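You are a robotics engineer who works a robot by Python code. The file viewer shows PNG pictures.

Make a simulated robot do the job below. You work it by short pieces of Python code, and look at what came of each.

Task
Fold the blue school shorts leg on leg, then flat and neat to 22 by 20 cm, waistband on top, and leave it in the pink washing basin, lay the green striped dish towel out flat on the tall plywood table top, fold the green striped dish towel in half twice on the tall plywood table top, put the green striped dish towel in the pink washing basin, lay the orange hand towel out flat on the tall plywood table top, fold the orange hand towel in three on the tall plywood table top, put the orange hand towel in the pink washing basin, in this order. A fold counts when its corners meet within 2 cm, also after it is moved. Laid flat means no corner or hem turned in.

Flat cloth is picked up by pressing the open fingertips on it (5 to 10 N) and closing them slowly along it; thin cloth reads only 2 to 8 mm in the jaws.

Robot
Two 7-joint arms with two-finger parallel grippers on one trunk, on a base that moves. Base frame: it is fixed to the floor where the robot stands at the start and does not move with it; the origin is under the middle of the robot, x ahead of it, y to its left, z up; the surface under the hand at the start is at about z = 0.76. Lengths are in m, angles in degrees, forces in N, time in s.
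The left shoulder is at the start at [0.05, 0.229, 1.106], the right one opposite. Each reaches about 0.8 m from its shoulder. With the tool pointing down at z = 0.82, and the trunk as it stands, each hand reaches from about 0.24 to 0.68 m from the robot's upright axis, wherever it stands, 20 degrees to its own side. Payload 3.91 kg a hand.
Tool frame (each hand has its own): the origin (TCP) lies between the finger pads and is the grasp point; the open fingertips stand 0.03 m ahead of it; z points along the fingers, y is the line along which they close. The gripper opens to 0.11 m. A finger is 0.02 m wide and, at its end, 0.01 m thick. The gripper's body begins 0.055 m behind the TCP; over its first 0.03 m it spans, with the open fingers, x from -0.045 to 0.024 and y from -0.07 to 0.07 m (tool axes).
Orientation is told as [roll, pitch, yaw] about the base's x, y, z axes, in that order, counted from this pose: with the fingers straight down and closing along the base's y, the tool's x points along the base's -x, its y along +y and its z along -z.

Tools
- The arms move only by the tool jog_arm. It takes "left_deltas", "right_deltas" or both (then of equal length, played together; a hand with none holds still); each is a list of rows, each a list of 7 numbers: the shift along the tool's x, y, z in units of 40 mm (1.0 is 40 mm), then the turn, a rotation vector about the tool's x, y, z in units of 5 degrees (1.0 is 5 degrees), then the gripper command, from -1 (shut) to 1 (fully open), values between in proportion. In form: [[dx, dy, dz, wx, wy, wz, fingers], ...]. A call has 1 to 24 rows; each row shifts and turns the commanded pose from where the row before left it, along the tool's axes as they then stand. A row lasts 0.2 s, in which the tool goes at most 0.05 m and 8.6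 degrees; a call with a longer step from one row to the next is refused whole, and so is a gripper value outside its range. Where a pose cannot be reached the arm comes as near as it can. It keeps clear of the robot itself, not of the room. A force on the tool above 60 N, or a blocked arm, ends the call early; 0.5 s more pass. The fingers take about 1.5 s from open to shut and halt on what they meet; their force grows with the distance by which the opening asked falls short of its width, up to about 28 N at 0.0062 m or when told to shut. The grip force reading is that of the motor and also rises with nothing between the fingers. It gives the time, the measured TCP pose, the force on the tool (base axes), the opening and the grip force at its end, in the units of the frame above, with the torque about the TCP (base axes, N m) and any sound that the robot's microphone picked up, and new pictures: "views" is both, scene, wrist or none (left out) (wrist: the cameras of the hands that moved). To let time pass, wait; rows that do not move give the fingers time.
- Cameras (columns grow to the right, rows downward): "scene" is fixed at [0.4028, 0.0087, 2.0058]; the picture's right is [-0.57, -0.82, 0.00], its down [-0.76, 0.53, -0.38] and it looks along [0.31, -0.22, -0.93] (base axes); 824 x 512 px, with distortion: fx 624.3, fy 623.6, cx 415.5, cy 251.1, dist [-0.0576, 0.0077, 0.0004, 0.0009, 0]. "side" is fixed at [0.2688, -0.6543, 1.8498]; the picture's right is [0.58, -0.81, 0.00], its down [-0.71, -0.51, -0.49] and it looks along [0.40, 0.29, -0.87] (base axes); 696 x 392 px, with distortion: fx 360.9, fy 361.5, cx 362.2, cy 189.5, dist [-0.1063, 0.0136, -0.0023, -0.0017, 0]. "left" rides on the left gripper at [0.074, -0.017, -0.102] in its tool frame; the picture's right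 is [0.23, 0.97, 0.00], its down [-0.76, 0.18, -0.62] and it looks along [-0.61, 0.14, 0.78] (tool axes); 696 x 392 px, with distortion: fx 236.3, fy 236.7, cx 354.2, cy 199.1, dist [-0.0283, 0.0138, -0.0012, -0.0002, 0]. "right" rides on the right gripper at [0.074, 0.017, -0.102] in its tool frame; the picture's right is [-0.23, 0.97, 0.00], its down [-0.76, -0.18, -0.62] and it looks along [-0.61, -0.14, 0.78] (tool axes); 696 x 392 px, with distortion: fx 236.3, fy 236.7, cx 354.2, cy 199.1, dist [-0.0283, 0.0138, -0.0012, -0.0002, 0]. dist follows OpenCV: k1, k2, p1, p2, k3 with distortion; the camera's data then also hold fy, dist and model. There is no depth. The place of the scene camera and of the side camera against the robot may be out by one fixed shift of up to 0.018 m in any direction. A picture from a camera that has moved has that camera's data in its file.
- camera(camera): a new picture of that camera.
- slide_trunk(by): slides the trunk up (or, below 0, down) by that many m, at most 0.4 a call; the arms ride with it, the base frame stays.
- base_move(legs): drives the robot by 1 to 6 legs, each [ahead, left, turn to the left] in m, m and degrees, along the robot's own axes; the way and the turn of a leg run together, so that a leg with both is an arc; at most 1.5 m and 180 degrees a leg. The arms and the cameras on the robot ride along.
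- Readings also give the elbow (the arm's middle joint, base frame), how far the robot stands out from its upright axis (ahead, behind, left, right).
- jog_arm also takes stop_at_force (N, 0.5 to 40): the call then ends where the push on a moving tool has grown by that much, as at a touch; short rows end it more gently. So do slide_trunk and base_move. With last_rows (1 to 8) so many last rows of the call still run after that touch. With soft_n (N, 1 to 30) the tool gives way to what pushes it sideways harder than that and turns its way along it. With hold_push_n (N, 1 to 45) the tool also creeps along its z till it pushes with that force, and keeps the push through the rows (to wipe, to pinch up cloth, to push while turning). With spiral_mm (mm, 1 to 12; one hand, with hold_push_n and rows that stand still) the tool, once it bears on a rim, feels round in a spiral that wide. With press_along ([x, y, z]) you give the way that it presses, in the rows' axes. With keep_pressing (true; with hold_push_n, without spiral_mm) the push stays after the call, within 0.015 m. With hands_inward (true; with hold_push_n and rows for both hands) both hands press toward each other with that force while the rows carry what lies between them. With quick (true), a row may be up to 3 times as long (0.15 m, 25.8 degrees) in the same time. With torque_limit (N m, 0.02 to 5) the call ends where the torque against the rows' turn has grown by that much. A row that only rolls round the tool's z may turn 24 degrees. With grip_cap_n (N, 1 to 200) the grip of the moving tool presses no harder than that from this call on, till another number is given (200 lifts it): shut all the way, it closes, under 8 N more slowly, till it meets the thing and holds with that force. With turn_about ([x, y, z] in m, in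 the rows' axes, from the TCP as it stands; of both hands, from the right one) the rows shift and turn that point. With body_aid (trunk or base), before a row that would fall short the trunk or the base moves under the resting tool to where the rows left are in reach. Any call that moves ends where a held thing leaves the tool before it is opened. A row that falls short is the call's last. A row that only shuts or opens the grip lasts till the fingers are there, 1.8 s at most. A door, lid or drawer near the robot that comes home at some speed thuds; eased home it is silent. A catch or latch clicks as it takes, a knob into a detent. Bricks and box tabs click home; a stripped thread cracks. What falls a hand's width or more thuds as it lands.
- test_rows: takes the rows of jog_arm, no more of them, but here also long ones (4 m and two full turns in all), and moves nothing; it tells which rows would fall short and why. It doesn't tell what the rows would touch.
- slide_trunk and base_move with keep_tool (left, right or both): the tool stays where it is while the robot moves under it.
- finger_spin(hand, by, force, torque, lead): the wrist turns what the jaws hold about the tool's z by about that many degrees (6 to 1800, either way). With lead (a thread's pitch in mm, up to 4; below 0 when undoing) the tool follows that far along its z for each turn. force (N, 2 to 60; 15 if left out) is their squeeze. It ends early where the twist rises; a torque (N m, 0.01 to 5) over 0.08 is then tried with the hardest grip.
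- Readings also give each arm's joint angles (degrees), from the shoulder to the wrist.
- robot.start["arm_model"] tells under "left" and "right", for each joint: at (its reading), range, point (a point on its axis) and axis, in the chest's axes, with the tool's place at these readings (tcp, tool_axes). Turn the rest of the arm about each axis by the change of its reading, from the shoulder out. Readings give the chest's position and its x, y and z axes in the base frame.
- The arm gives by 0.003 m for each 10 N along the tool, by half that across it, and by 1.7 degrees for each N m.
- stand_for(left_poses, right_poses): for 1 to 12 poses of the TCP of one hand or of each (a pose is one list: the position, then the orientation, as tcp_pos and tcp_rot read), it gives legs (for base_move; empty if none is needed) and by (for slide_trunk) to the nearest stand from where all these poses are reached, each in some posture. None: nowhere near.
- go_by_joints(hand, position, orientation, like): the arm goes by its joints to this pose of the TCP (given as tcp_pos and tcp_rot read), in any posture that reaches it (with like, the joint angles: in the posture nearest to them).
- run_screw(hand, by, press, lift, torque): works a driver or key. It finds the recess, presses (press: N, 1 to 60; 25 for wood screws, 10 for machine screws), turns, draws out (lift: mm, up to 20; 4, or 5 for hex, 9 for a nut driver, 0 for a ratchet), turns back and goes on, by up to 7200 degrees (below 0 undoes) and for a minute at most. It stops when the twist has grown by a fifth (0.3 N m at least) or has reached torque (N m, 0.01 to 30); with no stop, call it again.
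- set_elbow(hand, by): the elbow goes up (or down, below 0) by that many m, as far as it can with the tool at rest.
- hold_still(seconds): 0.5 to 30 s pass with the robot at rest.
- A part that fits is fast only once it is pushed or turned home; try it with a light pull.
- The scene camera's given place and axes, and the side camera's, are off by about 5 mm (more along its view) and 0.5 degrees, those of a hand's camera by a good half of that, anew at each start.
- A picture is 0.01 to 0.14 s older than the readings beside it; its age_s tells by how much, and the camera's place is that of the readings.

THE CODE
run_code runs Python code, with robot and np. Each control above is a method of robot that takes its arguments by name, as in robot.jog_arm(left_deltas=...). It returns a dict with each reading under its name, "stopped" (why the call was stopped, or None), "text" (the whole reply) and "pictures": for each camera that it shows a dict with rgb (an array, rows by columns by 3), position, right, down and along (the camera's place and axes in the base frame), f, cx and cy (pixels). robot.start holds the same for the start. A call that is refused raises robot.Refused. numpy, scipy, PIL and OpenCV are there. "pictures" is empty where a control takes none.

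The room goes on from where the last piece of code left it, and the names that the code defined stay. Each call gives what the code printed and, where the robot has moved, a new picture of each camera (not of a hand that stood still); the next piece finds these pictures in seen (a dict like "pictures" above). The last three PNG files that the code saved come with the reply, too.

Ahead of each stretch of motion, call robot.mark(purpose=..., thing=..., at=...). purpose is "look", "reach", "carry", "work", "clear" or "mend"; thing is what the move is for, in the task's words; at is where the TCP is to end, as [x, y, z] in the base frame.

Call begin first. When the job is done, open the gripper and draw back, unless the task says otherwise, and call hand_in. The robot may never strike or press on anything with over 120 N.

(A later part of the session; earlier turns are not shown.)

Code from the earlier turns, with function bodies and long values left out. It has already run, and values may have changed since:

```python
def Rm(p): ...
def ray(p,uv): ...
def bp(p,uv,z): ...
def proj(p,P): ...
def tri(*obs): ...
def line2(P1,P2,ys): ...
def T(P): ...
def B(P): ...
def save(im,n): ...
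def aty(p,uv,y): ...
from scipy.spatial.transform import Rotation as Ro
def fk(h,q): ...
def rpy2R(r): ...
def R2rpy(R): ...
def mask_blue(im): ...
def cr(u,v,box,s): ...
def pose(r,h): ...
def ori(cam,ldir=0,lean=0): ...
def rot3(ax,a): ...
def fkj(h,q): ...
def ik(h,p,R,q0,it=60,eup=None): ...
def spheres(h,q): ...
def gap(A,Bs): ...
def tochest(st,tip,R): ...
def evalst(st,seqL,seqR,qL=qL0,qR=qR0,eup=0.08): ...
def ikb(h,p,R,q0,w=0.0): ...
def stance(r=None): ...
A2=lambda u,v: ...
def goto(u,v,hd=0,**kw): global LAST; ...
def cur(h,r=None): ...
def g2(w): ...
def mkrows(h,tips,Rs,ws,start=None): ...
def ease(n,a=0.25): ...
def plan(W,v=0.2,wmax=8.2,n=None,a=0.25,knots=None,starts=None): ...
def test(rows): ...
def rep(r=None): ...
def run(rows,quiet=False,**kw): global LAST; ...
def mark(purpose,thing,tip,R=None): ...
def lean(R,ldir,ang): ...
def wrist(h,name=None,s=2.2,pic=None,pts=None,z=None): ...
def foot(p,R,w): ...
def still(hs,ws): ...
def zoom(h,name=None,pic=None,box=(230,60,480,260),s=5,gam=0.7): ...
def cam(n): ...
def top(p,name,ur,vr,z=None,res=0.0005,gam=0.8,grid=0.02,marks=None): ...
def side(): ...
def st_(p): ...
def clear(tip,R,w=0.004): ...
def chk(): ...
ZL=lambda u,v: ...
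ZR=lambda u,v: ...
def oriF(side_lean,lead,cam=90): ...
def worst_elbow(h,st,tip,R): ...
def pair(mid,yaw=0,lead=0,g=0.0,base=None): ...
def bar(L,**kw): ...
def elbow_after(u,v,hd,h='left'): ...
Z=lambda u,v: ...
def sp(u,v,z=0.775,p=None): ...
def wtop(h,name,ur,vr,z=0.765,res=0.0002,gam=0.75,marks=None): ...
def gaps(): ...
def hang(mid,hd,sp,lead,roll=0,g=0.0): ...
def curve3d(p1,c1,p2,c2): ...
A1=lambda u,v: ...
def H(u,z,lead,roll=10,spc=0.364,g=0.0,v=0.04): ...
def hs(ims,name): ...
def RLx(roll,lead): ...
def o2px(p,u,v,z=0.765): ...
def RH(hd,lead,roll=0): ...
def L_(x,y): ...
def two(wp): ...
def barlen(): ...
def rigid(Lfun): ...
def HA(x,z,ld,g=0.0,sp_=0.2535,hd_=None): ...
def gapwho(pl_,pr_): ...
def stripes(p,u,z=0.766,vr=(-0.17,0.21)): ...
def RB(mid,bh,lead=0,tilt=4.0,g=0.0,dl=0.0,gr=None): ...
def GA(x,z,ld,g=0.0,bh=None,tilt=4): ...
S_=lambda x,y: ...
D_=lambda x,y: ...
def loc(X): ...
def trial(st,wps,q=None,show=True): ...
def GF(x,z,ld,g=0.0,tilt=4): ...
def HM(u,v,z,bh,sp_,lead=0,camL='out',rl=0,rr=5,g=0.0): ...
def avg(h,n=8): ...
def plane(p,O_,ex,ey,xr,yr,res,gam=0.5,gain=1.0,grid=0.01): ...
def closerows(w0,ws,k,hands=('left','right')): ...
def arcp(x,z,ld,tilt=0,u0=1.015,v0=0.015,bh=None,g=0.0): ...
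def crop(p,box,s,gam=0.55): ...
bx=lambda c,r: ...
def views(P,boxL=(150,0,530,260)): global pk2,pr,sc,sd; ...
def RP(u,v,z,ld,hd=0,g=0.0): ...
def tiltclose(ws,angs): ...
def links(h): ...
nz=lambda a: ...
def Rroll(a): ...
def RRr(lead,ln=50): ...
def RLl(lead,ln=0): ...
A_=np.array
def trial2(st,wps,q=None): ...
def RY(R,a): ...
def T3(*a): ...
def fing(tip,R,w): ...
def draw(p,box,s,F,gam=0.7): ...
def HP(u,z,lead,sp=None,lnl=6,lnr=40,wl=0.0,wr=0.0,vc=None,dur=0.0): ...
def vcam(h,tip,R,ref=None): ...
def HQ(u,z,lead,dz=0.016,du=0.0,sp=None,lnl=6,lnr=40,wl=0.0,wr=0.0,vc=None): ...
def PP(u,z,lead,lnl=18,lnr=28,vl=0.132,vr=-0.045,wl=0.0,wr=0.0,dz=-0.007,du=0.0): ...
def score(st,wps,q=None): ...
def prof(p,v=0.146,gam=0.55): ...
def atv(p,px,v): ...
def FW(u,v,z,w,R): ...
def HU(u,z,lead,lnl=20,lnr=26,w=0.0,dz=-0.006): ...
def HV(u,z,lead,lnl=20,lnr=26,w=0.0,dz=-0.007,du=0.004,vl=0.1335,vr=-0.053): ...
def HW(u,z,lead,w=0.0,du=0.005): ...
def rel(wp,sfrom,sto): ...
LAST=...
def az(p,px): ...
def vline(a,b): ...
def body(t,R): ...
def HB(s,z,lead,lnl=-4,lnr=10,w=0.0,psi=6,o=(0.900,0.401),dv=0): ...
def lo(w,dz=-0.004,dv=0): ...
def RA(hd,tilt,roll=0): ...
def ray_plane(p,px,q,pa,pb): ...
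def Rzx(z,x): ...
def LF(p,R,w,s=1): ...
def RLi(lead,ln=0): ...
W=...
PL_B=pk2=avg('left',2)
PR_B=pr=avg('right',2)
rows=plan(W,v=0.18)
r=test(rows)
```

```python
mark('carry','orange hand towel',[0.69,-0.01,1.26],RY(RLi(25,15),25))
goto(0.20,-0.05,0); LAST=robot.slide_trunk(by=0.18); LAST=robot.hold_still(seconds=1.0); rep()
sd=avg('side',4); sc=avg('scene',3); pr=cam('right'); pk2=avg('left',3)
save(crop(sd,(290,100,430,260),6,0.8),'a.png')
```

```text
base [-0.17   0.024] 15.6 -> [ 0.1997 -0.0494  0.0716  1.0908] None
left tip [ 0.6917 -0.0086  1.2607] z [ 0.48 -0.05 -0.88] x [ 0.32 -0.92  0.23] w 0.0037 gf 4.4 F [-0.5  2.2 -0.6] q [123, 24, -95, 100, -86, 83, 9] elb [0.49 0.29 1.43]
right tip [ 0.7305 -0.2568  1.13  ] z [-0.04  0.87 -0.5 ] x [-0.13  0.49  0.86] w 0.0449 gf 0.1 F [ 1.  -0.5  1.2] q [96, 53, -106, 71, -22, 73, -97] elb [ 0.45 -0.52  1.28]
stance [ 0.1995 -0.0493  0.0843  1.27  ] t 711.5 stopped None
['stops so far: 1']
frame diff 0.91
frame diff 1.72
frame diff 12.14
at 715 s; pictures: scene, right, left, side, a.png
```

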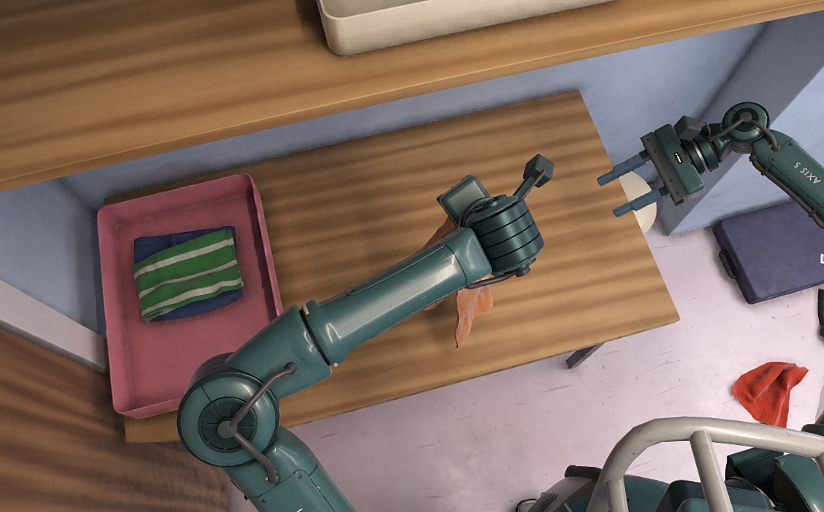

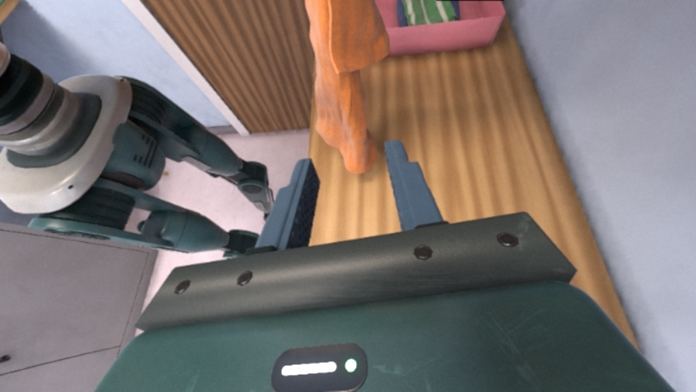

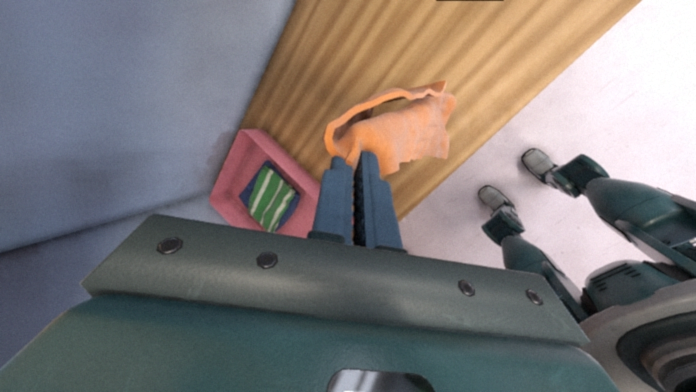

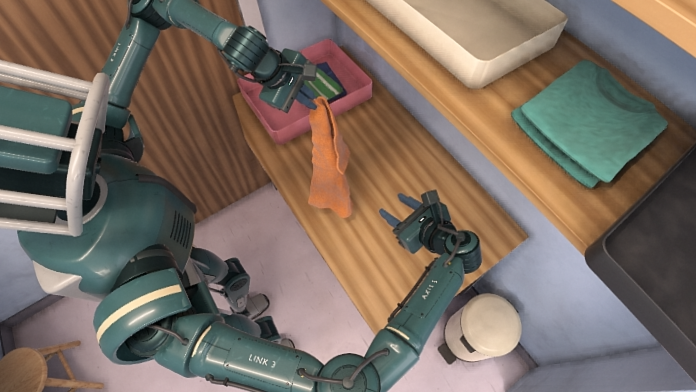

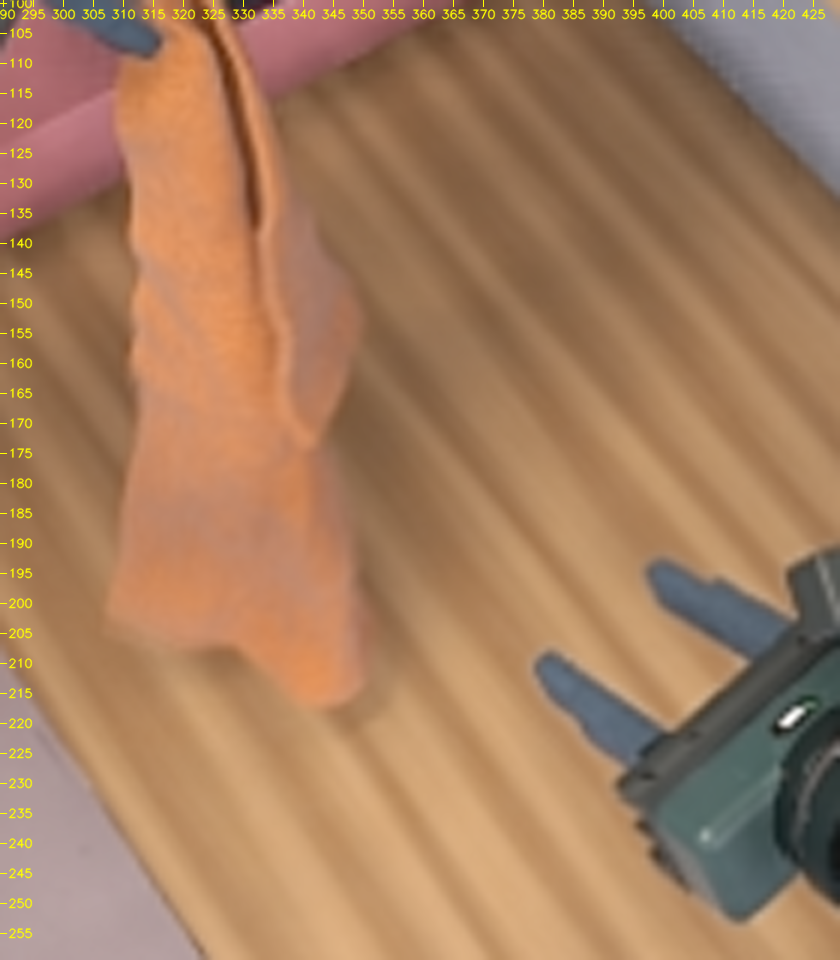

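```python
pr=avg('right',3); pk2=avg('left',5); sd=avg('side',4); sc=avg('scene',3)
hs([crop(pr,(290,0,410,180),5,0.8),crop(pk2,(320,50,470,200),6,1.0)],'a.png')
X,e=tri((sd,(341,174)),(pr,(337,72))); print(T(X),e, proj(pk2,X),proj(sc,X))
X,e=tri((sd,(350,152)),(pr,(390,50))); print('apex',T(X),e, proj(pk2,X))
X,e=tri((sd,(307,203)),(pr,(315,128)),(sc,(458,348))); print('D',T(X),e, proj(pk2,X))
X,e=tri((sd,(344,217)),(pr,(357,172))); print('C',T(X),e, proj(pk2,X))
```

```text
frame diff 6.14
frame diff 3.52
frame diff 0.81
frame diff 1.62
[ 0.7068 -0.0864  1.0589] [0.0033, 0.0033] [[441.2162  83.7735]] [[500.4558 255.7877]]
apex [ 0.775  -0.0232  1.0312] [0.0021, 0.0021] [[376.1339  93.3551]]
D [ 0.6218 -0.0026  0.856 ] [0.0035, 0.0028, 0.0012] [[444.522  157.1069]]
C [ 0.7052 -0.085   0.8004] [0.0028, 0.0028] [[445.587  100.8143]]
at 715 s; pictures: a.png
```

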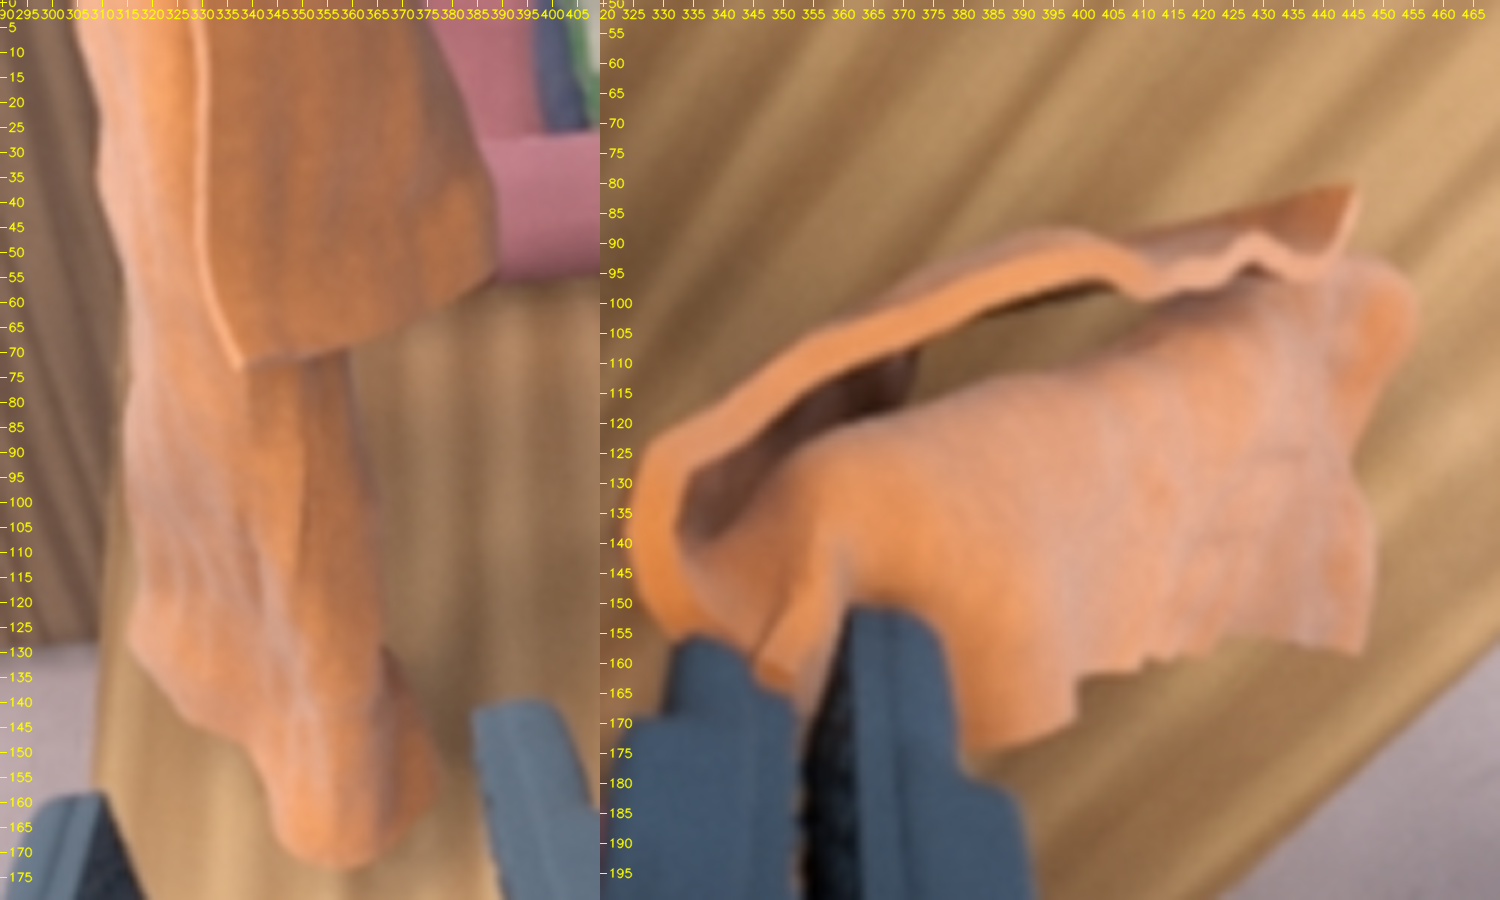

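```python
RC=Rzx([0.68,0.70,-0.2],[0.1,0.2,0.97]); tg=A_([0.721,-0.071,1.069]); z=RC[:,2]
W={'right':[(A_([0.70,-0.19,1.10]),Rzx([0.35,0.85,-0.35],[0,0.35,0.93]),0.04),(tg-z*0.055,RC,0.032)]}
rows=plan(W,v=0.15,a=0.3); gaps(); r=test(rows)
print(robot.test_rows(right_deltas=plan({'right':W['right']+[(tg,RC,0.03)]},v=0.2)['right'])['text'])
rows=plan(W,v=0.15,a=0.3)
if 'every row' in r['text']:
    mark('reach','orange hand towel',tg,RC); run(rows); pr=avg('right',2); pk2=avg('left',3); sd=avg('side',2)
    hs([crop(pr,(290,40,430,220),5,0.8),crop(pk2,(380,30,530,180),6,1.0)],'a.png')
```

```text
gap min 0.168 ik err 0.0 end q [123.  24. -95. 100. -86.  83.   9.] [ 68.  58. -96. 125. -25. -24. -87.]
8 rows: every row is in reach
every row is in reach
left tip [ 0.6917 -0.0086  1.2608] z [ 0.48 -0.05 -0.88] x [ 0.32 -0.92  0.23] w 0.0037 gf 4.3 F [-0.6  2.3 -0.6] q [123, 24, -96, 100, -86, 83, 9] elb [0.49 0.29 1.43]
right tip [ 0.6831 -0.1099  1.0802] z [ 0.68  0.7  -0.2 ] x [0.09 0.19 0.98] w 0.0326 gf 0.1 F [ 0.3 -1.8  4.9] q [62, 58, -90, 125, -21, -23, -94] elb [ 0.41 -0.53  1.19]
stance [ 0.1994 -0.0495  0.0843  1.2717] t 717.1 stopped None
["right joints allow a turn about the tool's z of: [350.0, -130.0]", 'stops so far: 1']
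frame diff 9.2
frame diff 10.55
frame diff 0.81
at 717 s; pictures: scene, right, side, a.png
```

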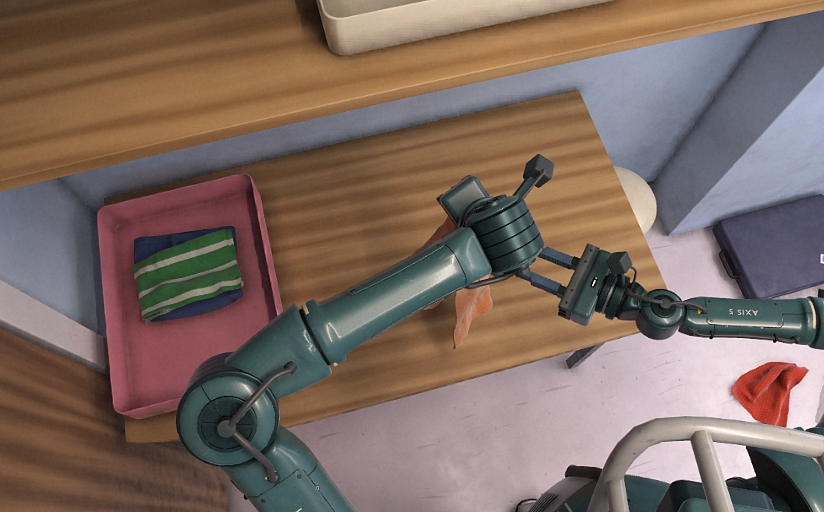

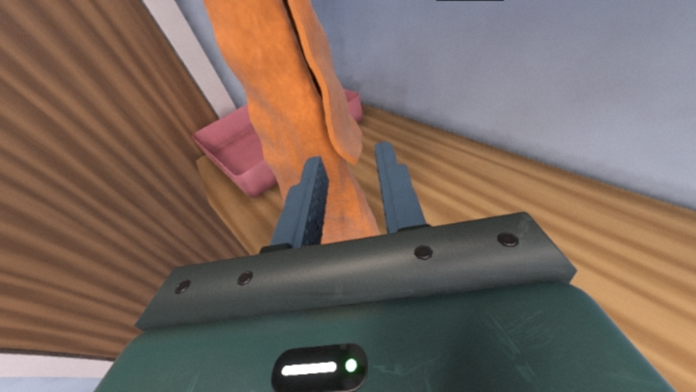

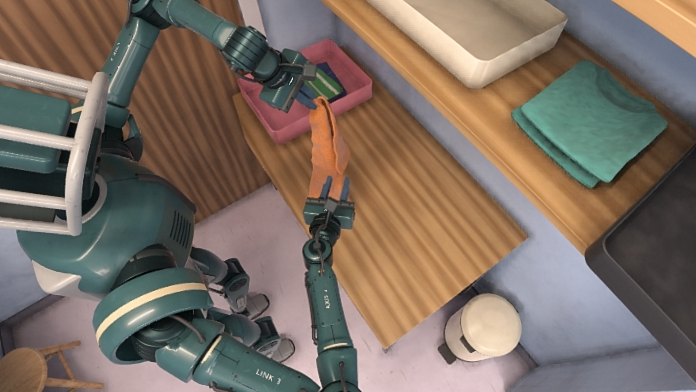

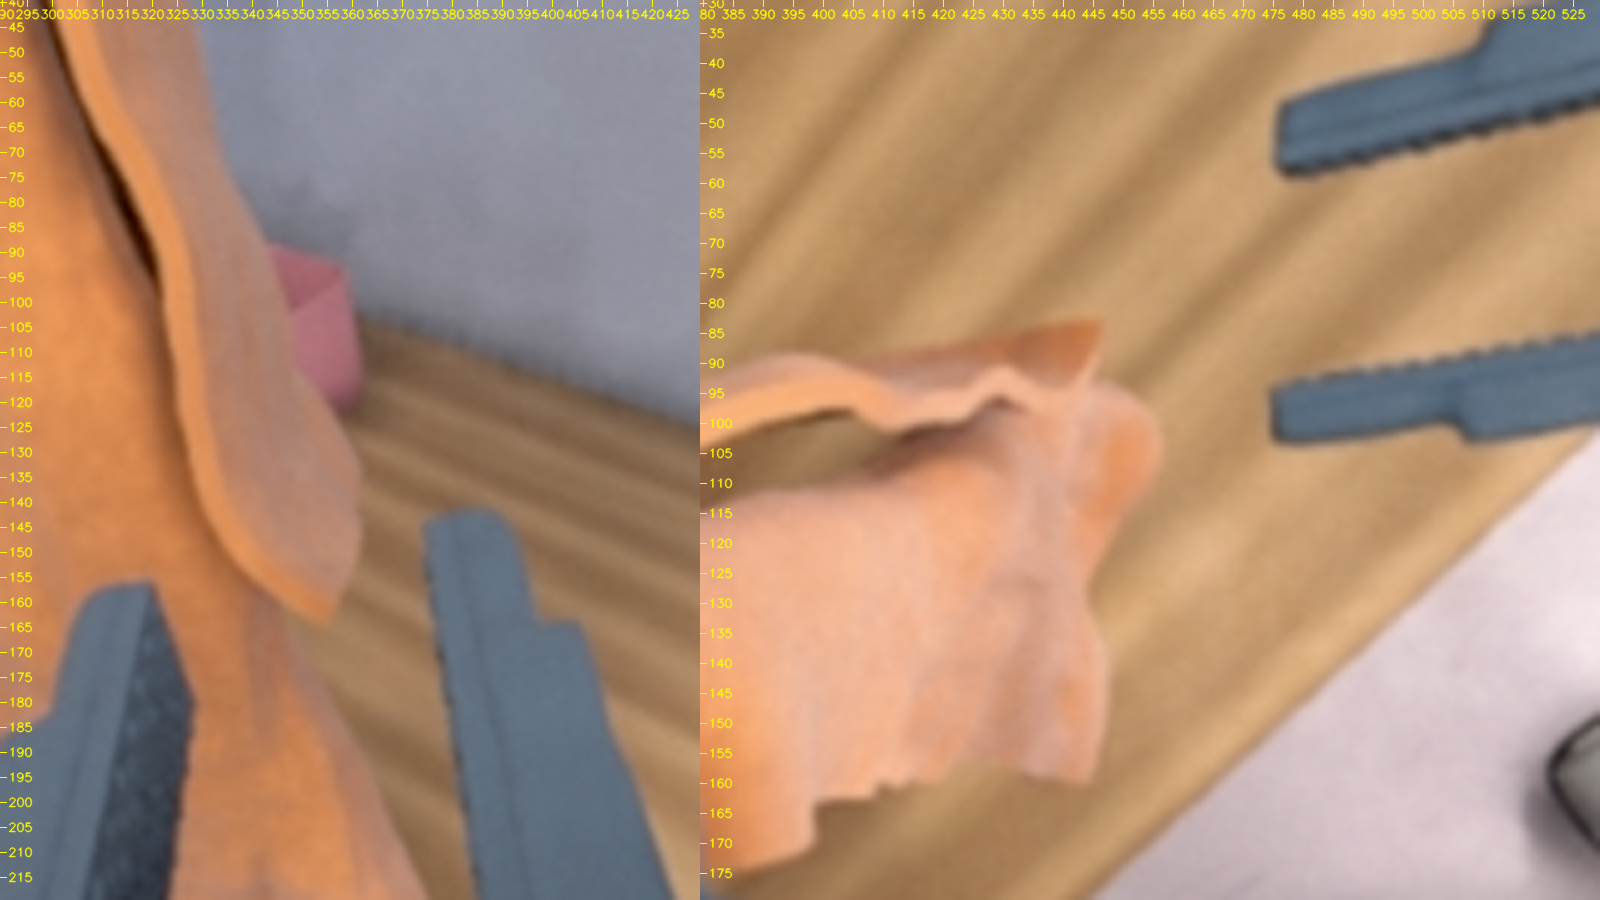

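```python
t,R=cur('right')
pp=np.array(proj(pk2,B(A_([t+R@A_([0.01,s*0.0163,0]) for s in(-1,1)])))); print(pp)
obs=A_([[475,94.5],[477,58.5]]); 
d=(pp-obs).mean(0) if np.abs(pp-obs).max()<20 else (pp[::-1]-obs).mean(0); print(d)
for n,a,b in (('B',(355,164),(446.5,82.5)),('bend',(329,138),(441,95)),('kink',(324,92),(430,93))):
    X,e=tri((pr,a),(pk2,tuple(A_(b)+d))); print(n,T(X).round(4),e,(R.T@(T(X)-t)*1000).round(1))
```

```text
[[470.3115  92.3772]
 [470.8392  59.4374]]
[-5.4246 -0.5927]
B [ 0.7066 -0.0867  1.0517] [0.0031, 0.0031] [-21.3  -0.8  38.1]
bend [ 0.6988 -0.0715  1.0764] [0.003, 0.003] [  5.1 -15.2  38.4]
kink [ 0.7075 -0.0655  1.1066] [0.0016, 0.0016] [ 36.5 -11.   42.5]
at 717 s; pictures: none, as the robot has not moved
```

```python
tg=t+R@A_([-0.006,-0.007,0.057]); RC2=R@Ro.from_euler('z',-12,degrees=True).as_matrix()
rows=plan({'right':[(t+R@A_([-0.005,-0.007,0.028]),RC2,0.032),(tg,RC2,0.026)]},v=0.07,a=0.3); r=test(rows)
if 'every row' in r['text']:
    run(rows); pr=avg('right',2); pk2=avg('left',3)
    hs([crop(pr,(290,70,430,250),5,0.8),crop(pk2,(380,30,530,180),6,1.0)],'a.png')
```

```text
5 rows: every row is in reach
left tip [ 0.6919 -0.0087  1.2608] z [ 0.48 -0.05 -0.88] x [ 0.32 -0.92  0.23] w 0.0037 gf 5.1 F [-0.7  2.1 -0.6] q [123, 24, -96, 100, -86, 83, 9] elb [0.49 0.29 1.43]
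right tip [ 0.7174 -0.067   1.0623] z [ 0.68  0.7  -0.2 ] x [-0.06  0.33  0.94] w 0.0255 gf 0.0 F [ 0.2 -2.   5.2] q [66, 47, -94, 115, -23, -25, -103] elb [ 0.46 -0.49  1.18]
stance [ 0.1994 -0.0495  0.0843  1.2717] t 718.7 stopped None
["right joints allow a turn about the tool's z of: [300.0, -120.0]", 'stops so far: 1']
frame diff 10.02
frame diff 8.55
at 721 s; pictures: scene, right, side, a.png
```

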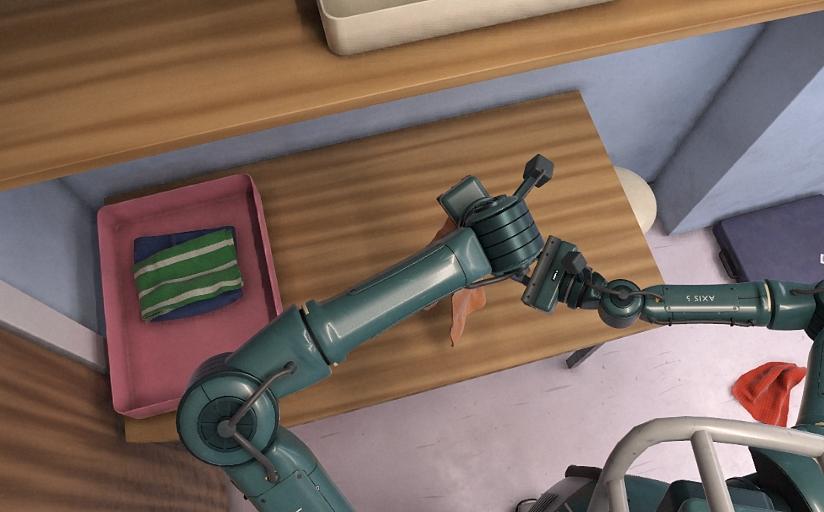

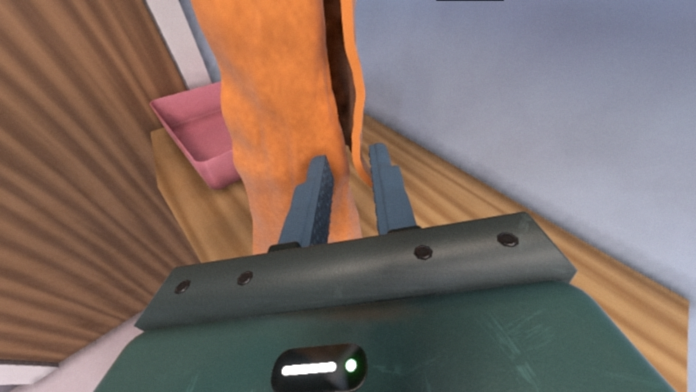

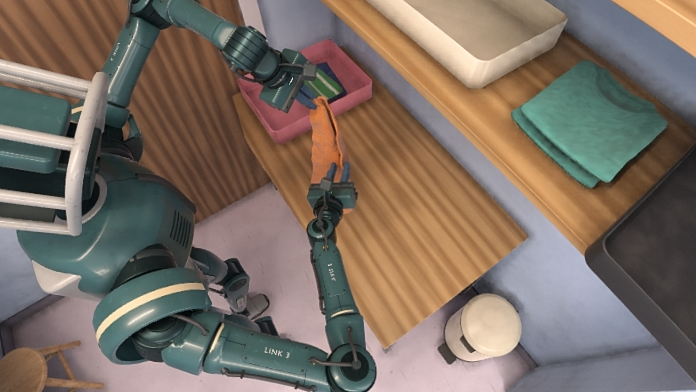

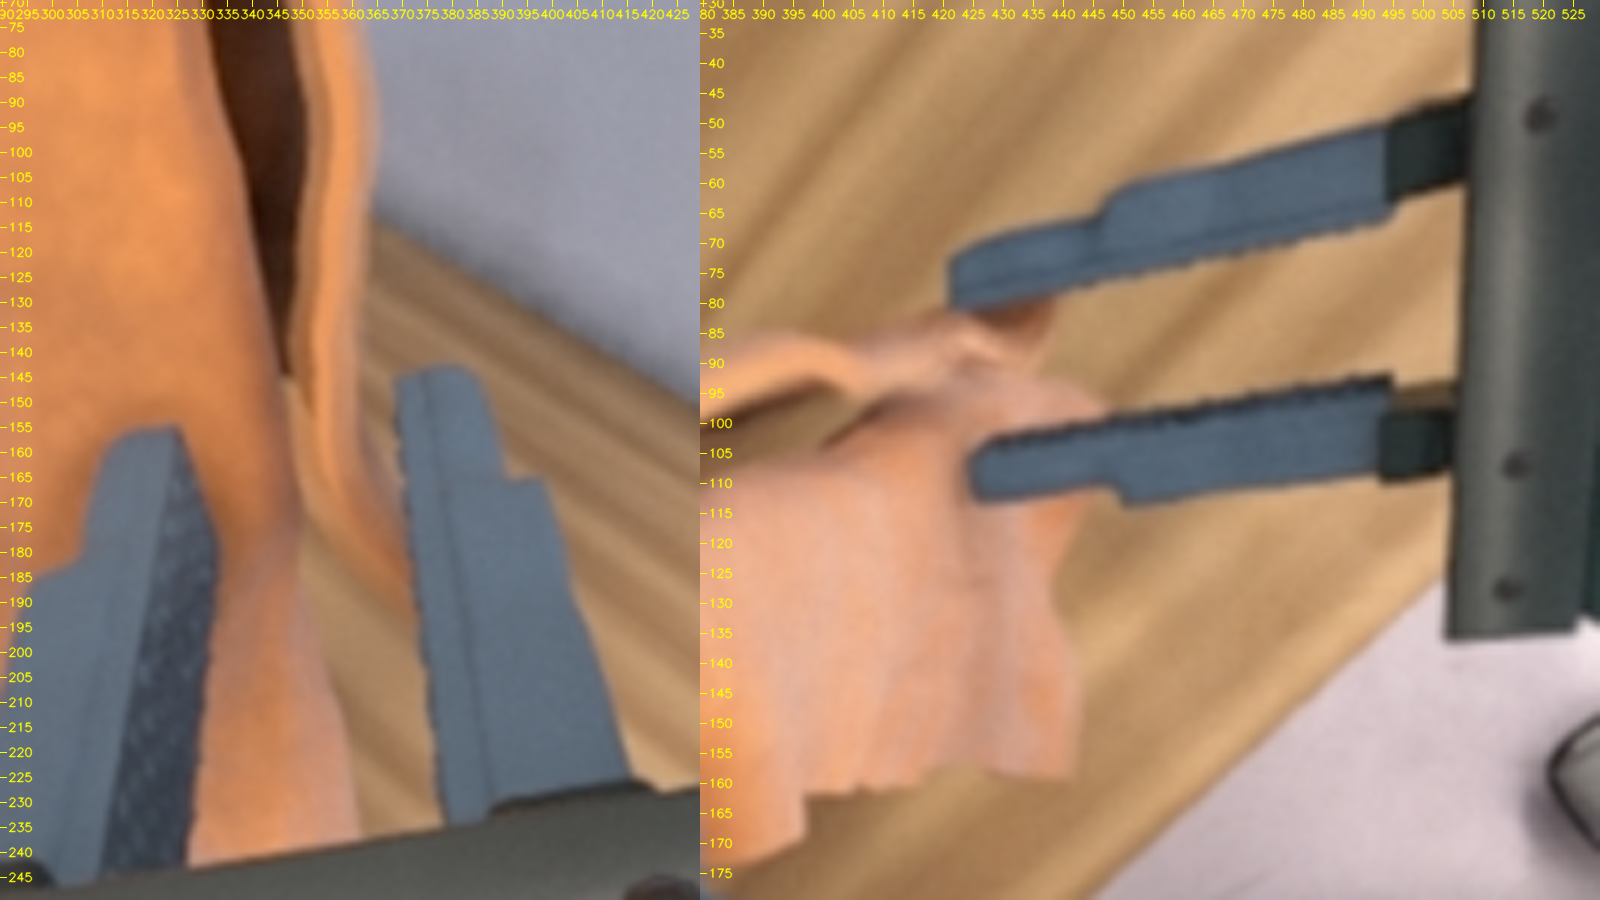

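```python
rows={'right':[[0,0.004/0.04,0.001/0.04,0,0,0,g2(0.019)],[0,0.003/0.04,0.002/0.04,0,0,0,g2(0.013)]]}
run(rows,quiet=True); pr=cam('right'); pk2=avg('left',2)
a=np.hstack([crop(pr,(300,90,420,230),4,0.8),crop(pk2,(390,50,490,144),6,1.0)[:560]])
rows={'right':[[0,0.002/0.04,0.002/0.04,0,0,0,-1],[0,0,0,0,0,0,-1],[0,0,0,0,0,0,-1]]}
run(rows); pr=avg('right',2); pk2=avg('left',3)
b=np.hstack([crop(pr,(300,90,420,230),4,0.8),crop(pk2,(390,50,490,144),6,1.0)[:560]]); save(np.vstack([a,b]),'a.png')
```

```text
frame diff 4.63
left tip [ 0.6918 -0.0086  1.2609] z [ 0.48 -0.05 -0.88] x [ 0.32 -0.92  0.23] w 0.0037 gf 5.3 F [-0.4  2.1 -0.7] q [123, 24, -96, 100, -86, 83, 9] elb [0.49 0.29 1.43]
right tip [ 0.7269 -0.0689  1.0638] z [ 0.68  0.7  -0.2 ] x [-0.06  0.33  0.94] w 0.0031 gf 28.1 F [-0.5 -1.5  4.9] q [67, 47, -94, 113, -22, -23, -102] elb [ 0.46 -0.49  1.18]
stance [ 0.1994 -0.0495  0.0843  1.2717] t 723.8 stopped None
["right joints allow a turn about the tool's z of: [310.0, -120.0]", 'stops so far: 1']
frame diff 8.39
frame diff 7.3
at 724 s; pictures: scene, right, side, a.png
```

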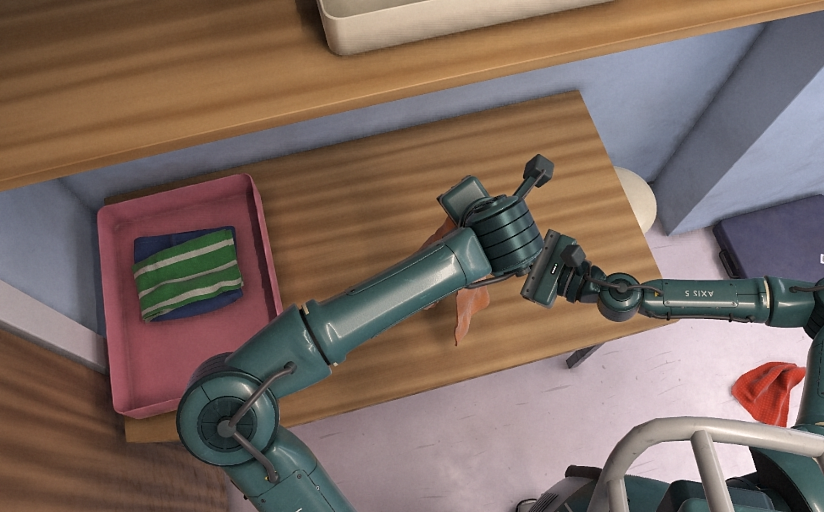

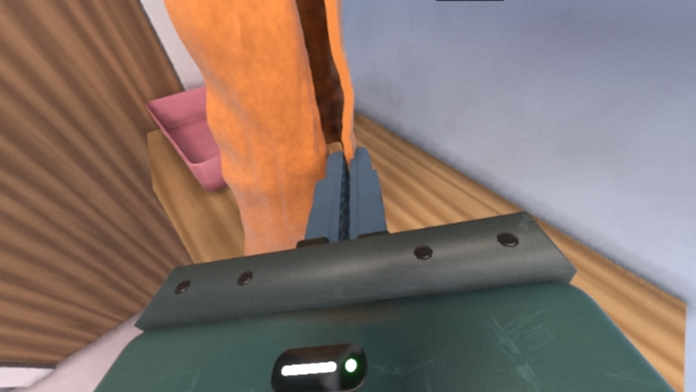

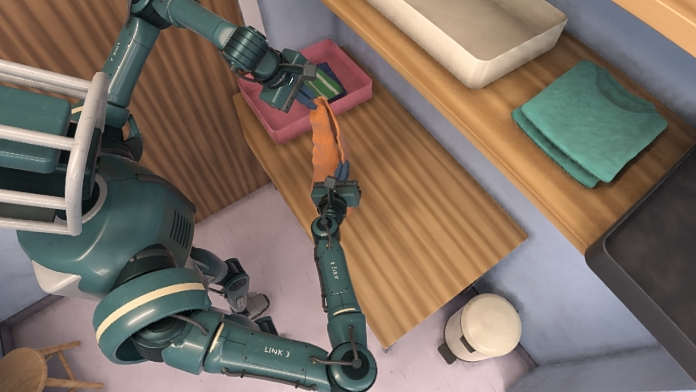

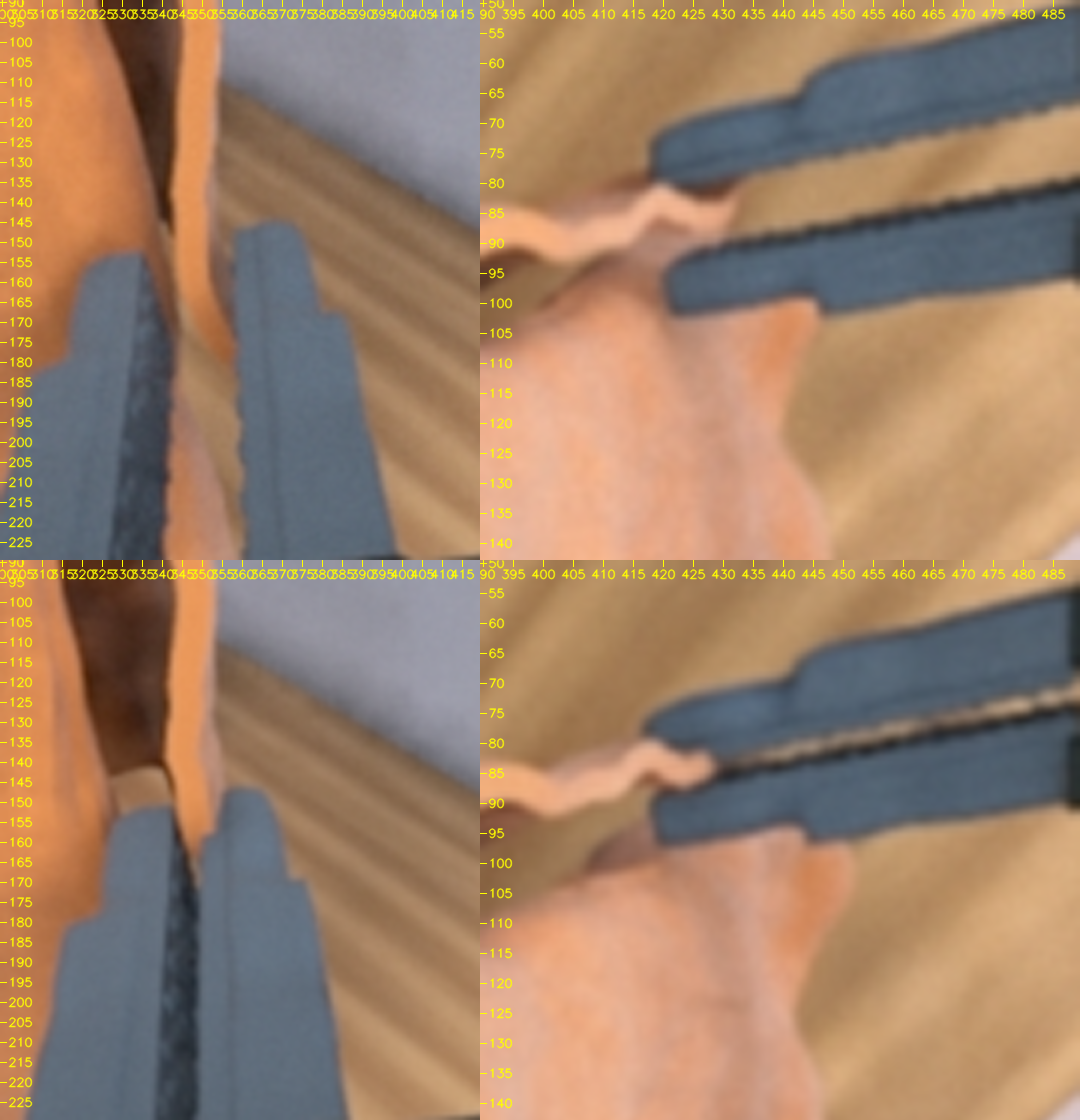

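```python
VC=-0.05; SP=0.205
def HO(u,z,lead,ln=12,sp=None,w=0.0,dz=-0.006,du=0.004,lnr=None):
    sp=SP if sp is None else sp
    return (A_([u,VC+sp/2,z]),RLi(lead,ln),w),(A_([u+du,VC-sp/2,z+dz]),RRr(lead,ln if lnr is None else lnr),w)
W={'left':[(A_([0.68,0.01,1.262]),RY(RLi(22,15),18),0.0),(A_([0.655,0.035,1.255]),RY(RLi(16,14),8),0.0),HO(0.63,1.24,10)[0]],
   'right':[(A_([0.705,-0.115,1.10]),RY(RRr(5,65),-32),0.0),(A_([0.668,-0.15,1.17]),RY(RRr(8,40),-15),0.0),HO(0.63,1.24,10)[1]]}
rows=plan(W,v=0.15,a=0.25); barlen(); gaps(); r=test(rows)
if 'every row' in r['text']:
    mark('work','orange hand towel',W['right'][-1][0],W['right'][-1][1]); run(rows); LAST=robot.hold_still(seconds=1.0)
    pr=avg('right',2); pk2=avg('left',2); sd=avg('side',2); sc=cam('scene')
    save(crop(sd,(250,90,410,270),5,0.8),'a.png')
```

```text
bar 0.2019 0.208
gap min 0.054 ik err 0.0 end q [117.  40. -89. 107. -69.  86. -22.] [ 155.   25. -140.  107.  -35.   56.  -46.]
11 rows: every row is in reach
left tip [0.6302 0.0522 1.2399] z [ 0.17 -0.21 -0.96] x [-0.04 -0.98  0.2 ] w 0.0037 gf 4.7 F [-0.3  1.1 -0.4] q [117, 40, -90, 106, -69, 86, -22] elb [0.47 0.36 1.39]
right tip [ 0.6337 -0.1535  1.234 ] z [ 0.17  0.21 -0.96] x [-0.03  0.98  0.2 ] w 0.0031 gf 28.0 F [ 0.4  0.1 -0.3] q [144, 34, -124, 107, -50, 65, -34] elb [ 0.42 -0.44  1.48]
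stance [ 0.1995 -0.0494  0.0843  1.2712] t 728.3 stopped None
["left joints allow a turn about the tool's z of: [150.0, -220.0]", "right joints allow a turn about the tool's z of: [220.0, -150.0]", 'stops so far: 1']
frame diff 1.63
frame diff 3.02
frame diff 0.83
at 732 s; pictures: scene, right, left, side, a.png
```

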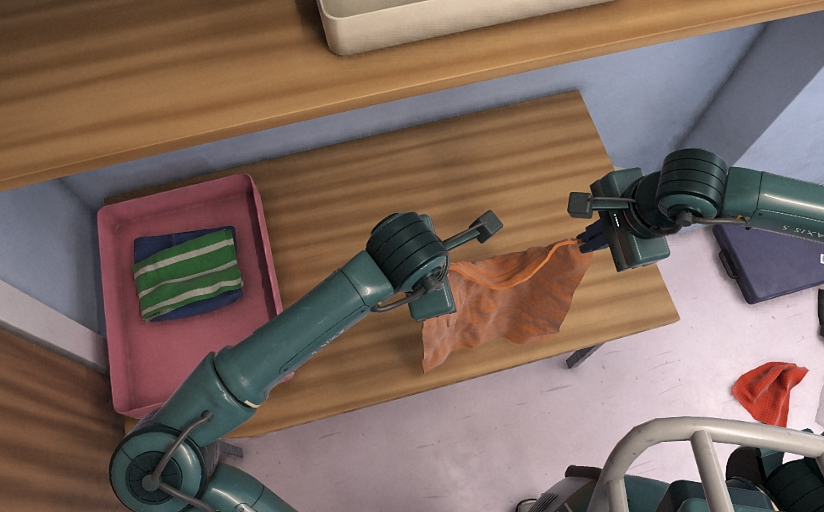

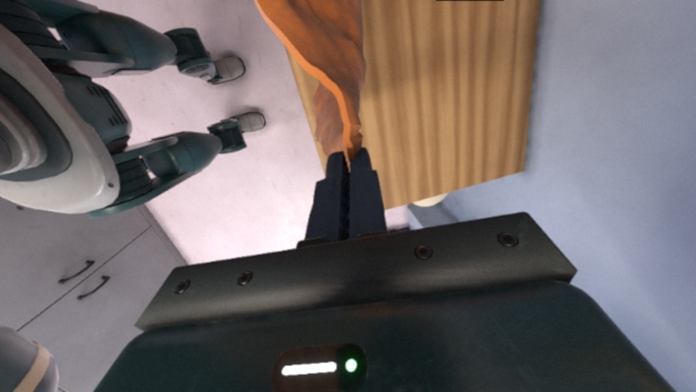

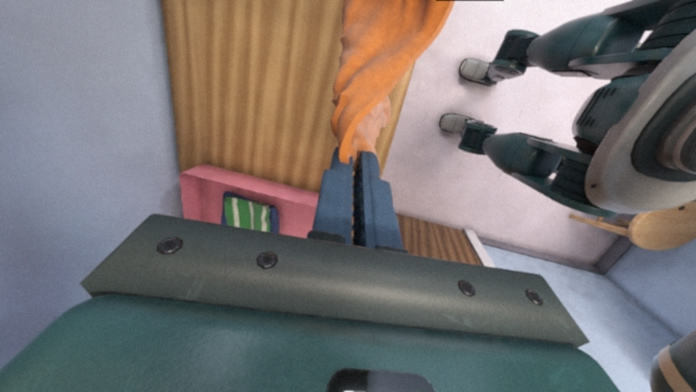

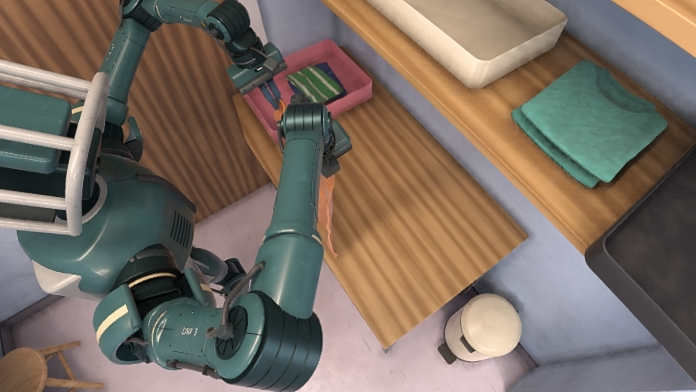

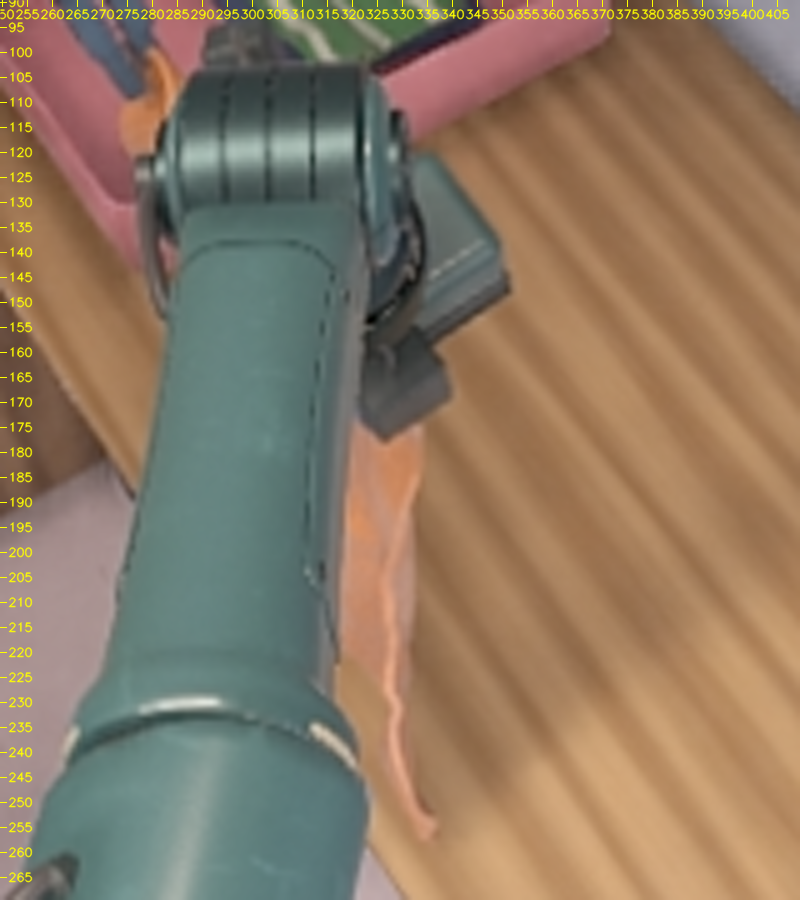

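```python
sc=avg('scene',4); save(crop(sc,(405,225,605,385),6,0.9),'a.png')
X,e=tri((sd,(335.5,257)),(sc,(559,332))); print(T(X),e); zc=T(X)[2]; print(T(bp(sc,(425,373),zc)))
pts=[(577,241),(556,245),(543,263),(526,278),(500,287),(478,283),(452,267)]
P=A_([T(bp(sc,p,1.235)) for p in pts]); print(P.round(3), np.linalg.norm(np.diff(P,axis=0),axis=1).sum()-np.linalg.norm(P[0]-P[-1]))
```

```text
frame diff 1.63
[ 0.6035 -0.1972  0.8515] [0.0019, 0.0019]
[0.592  0.0697 0.8515]
[[ 0.639 -0.15   1.235]
 [ 0.641 -0.12   1.235]
 [ 0.621 -0.095  1.235]
 [ 0.607 -0.066  1.235]
 [ 0.604 -0.029  1.235]
 [ 0.616 -0.003  1.235]
 [ 0.647  0.023  1.235]] 0.02689936305954435
at 732 s; pictures: a.png
```

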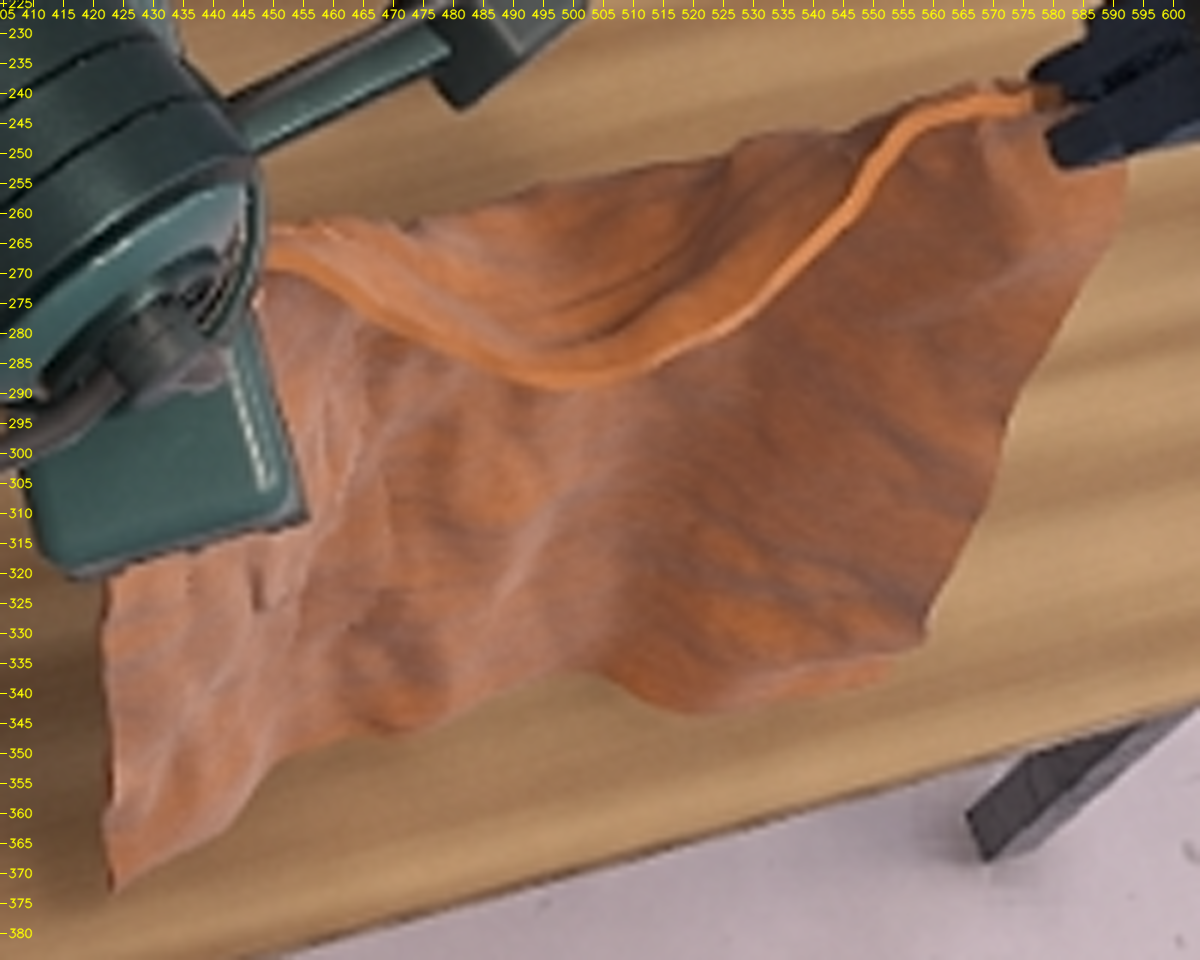

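```python
SP=0.24
rows=plan(two([HO(0.61,1.19,8)]),v=0.08,a=0.4); r=test(rows)
if 'every row' in r['text']:
    mark('carry','orange hand towel',[1.0,VC-SP/2,0.78],RRr(0,12)); run(rows,quiet=True); goto(0.11,-0.05,0); LAST=robot.slide_trunk(by=-0.24); rep()
    sc=avg('scene',2); c=proj(sc,B([0.52,-0.05,0.9]))[0].astype(int); save(crop(sc,(c[0]-110,c[1]-70,c[0]+110,c[1]+70),5,0.9),'a.png')
```

```text
5 rows: every row is in reach
base [-0.09 -0.  ] -0.1 -> [ 0.1113 -0.0493 -0.1477  1.27  ] None
left tip [0.5217 0.0672 0.9511] z [ 0.14 -0.21 -0.97] x [-0.03 -0.98  0.21] w 0.0037 gf 4.7 F [-0.2  0.3 -0.4] q [113, 46, -91, 115, -72, 83, -20] elb [0.37 0.39 1.12]
right tip [ 0.5253 -0.1706  0.9454] z [ 0.14  0.21 -0.97] x [-0.03  0.98  0.21] w 0.0031 gf 27.8 F [ 0.4  0.7 -0.5] q [140, 39, -126, 114, -56, 62, -32] elb [ 0.33 -0.46  1.22]
stance [ 0.1105 -0.0497 -0.1477  1.0293] t 739.2 stopped None
['stops so far: 1']
frame diff 1.82
at 740 s; pictures: scene, right, left, side, a.png
```

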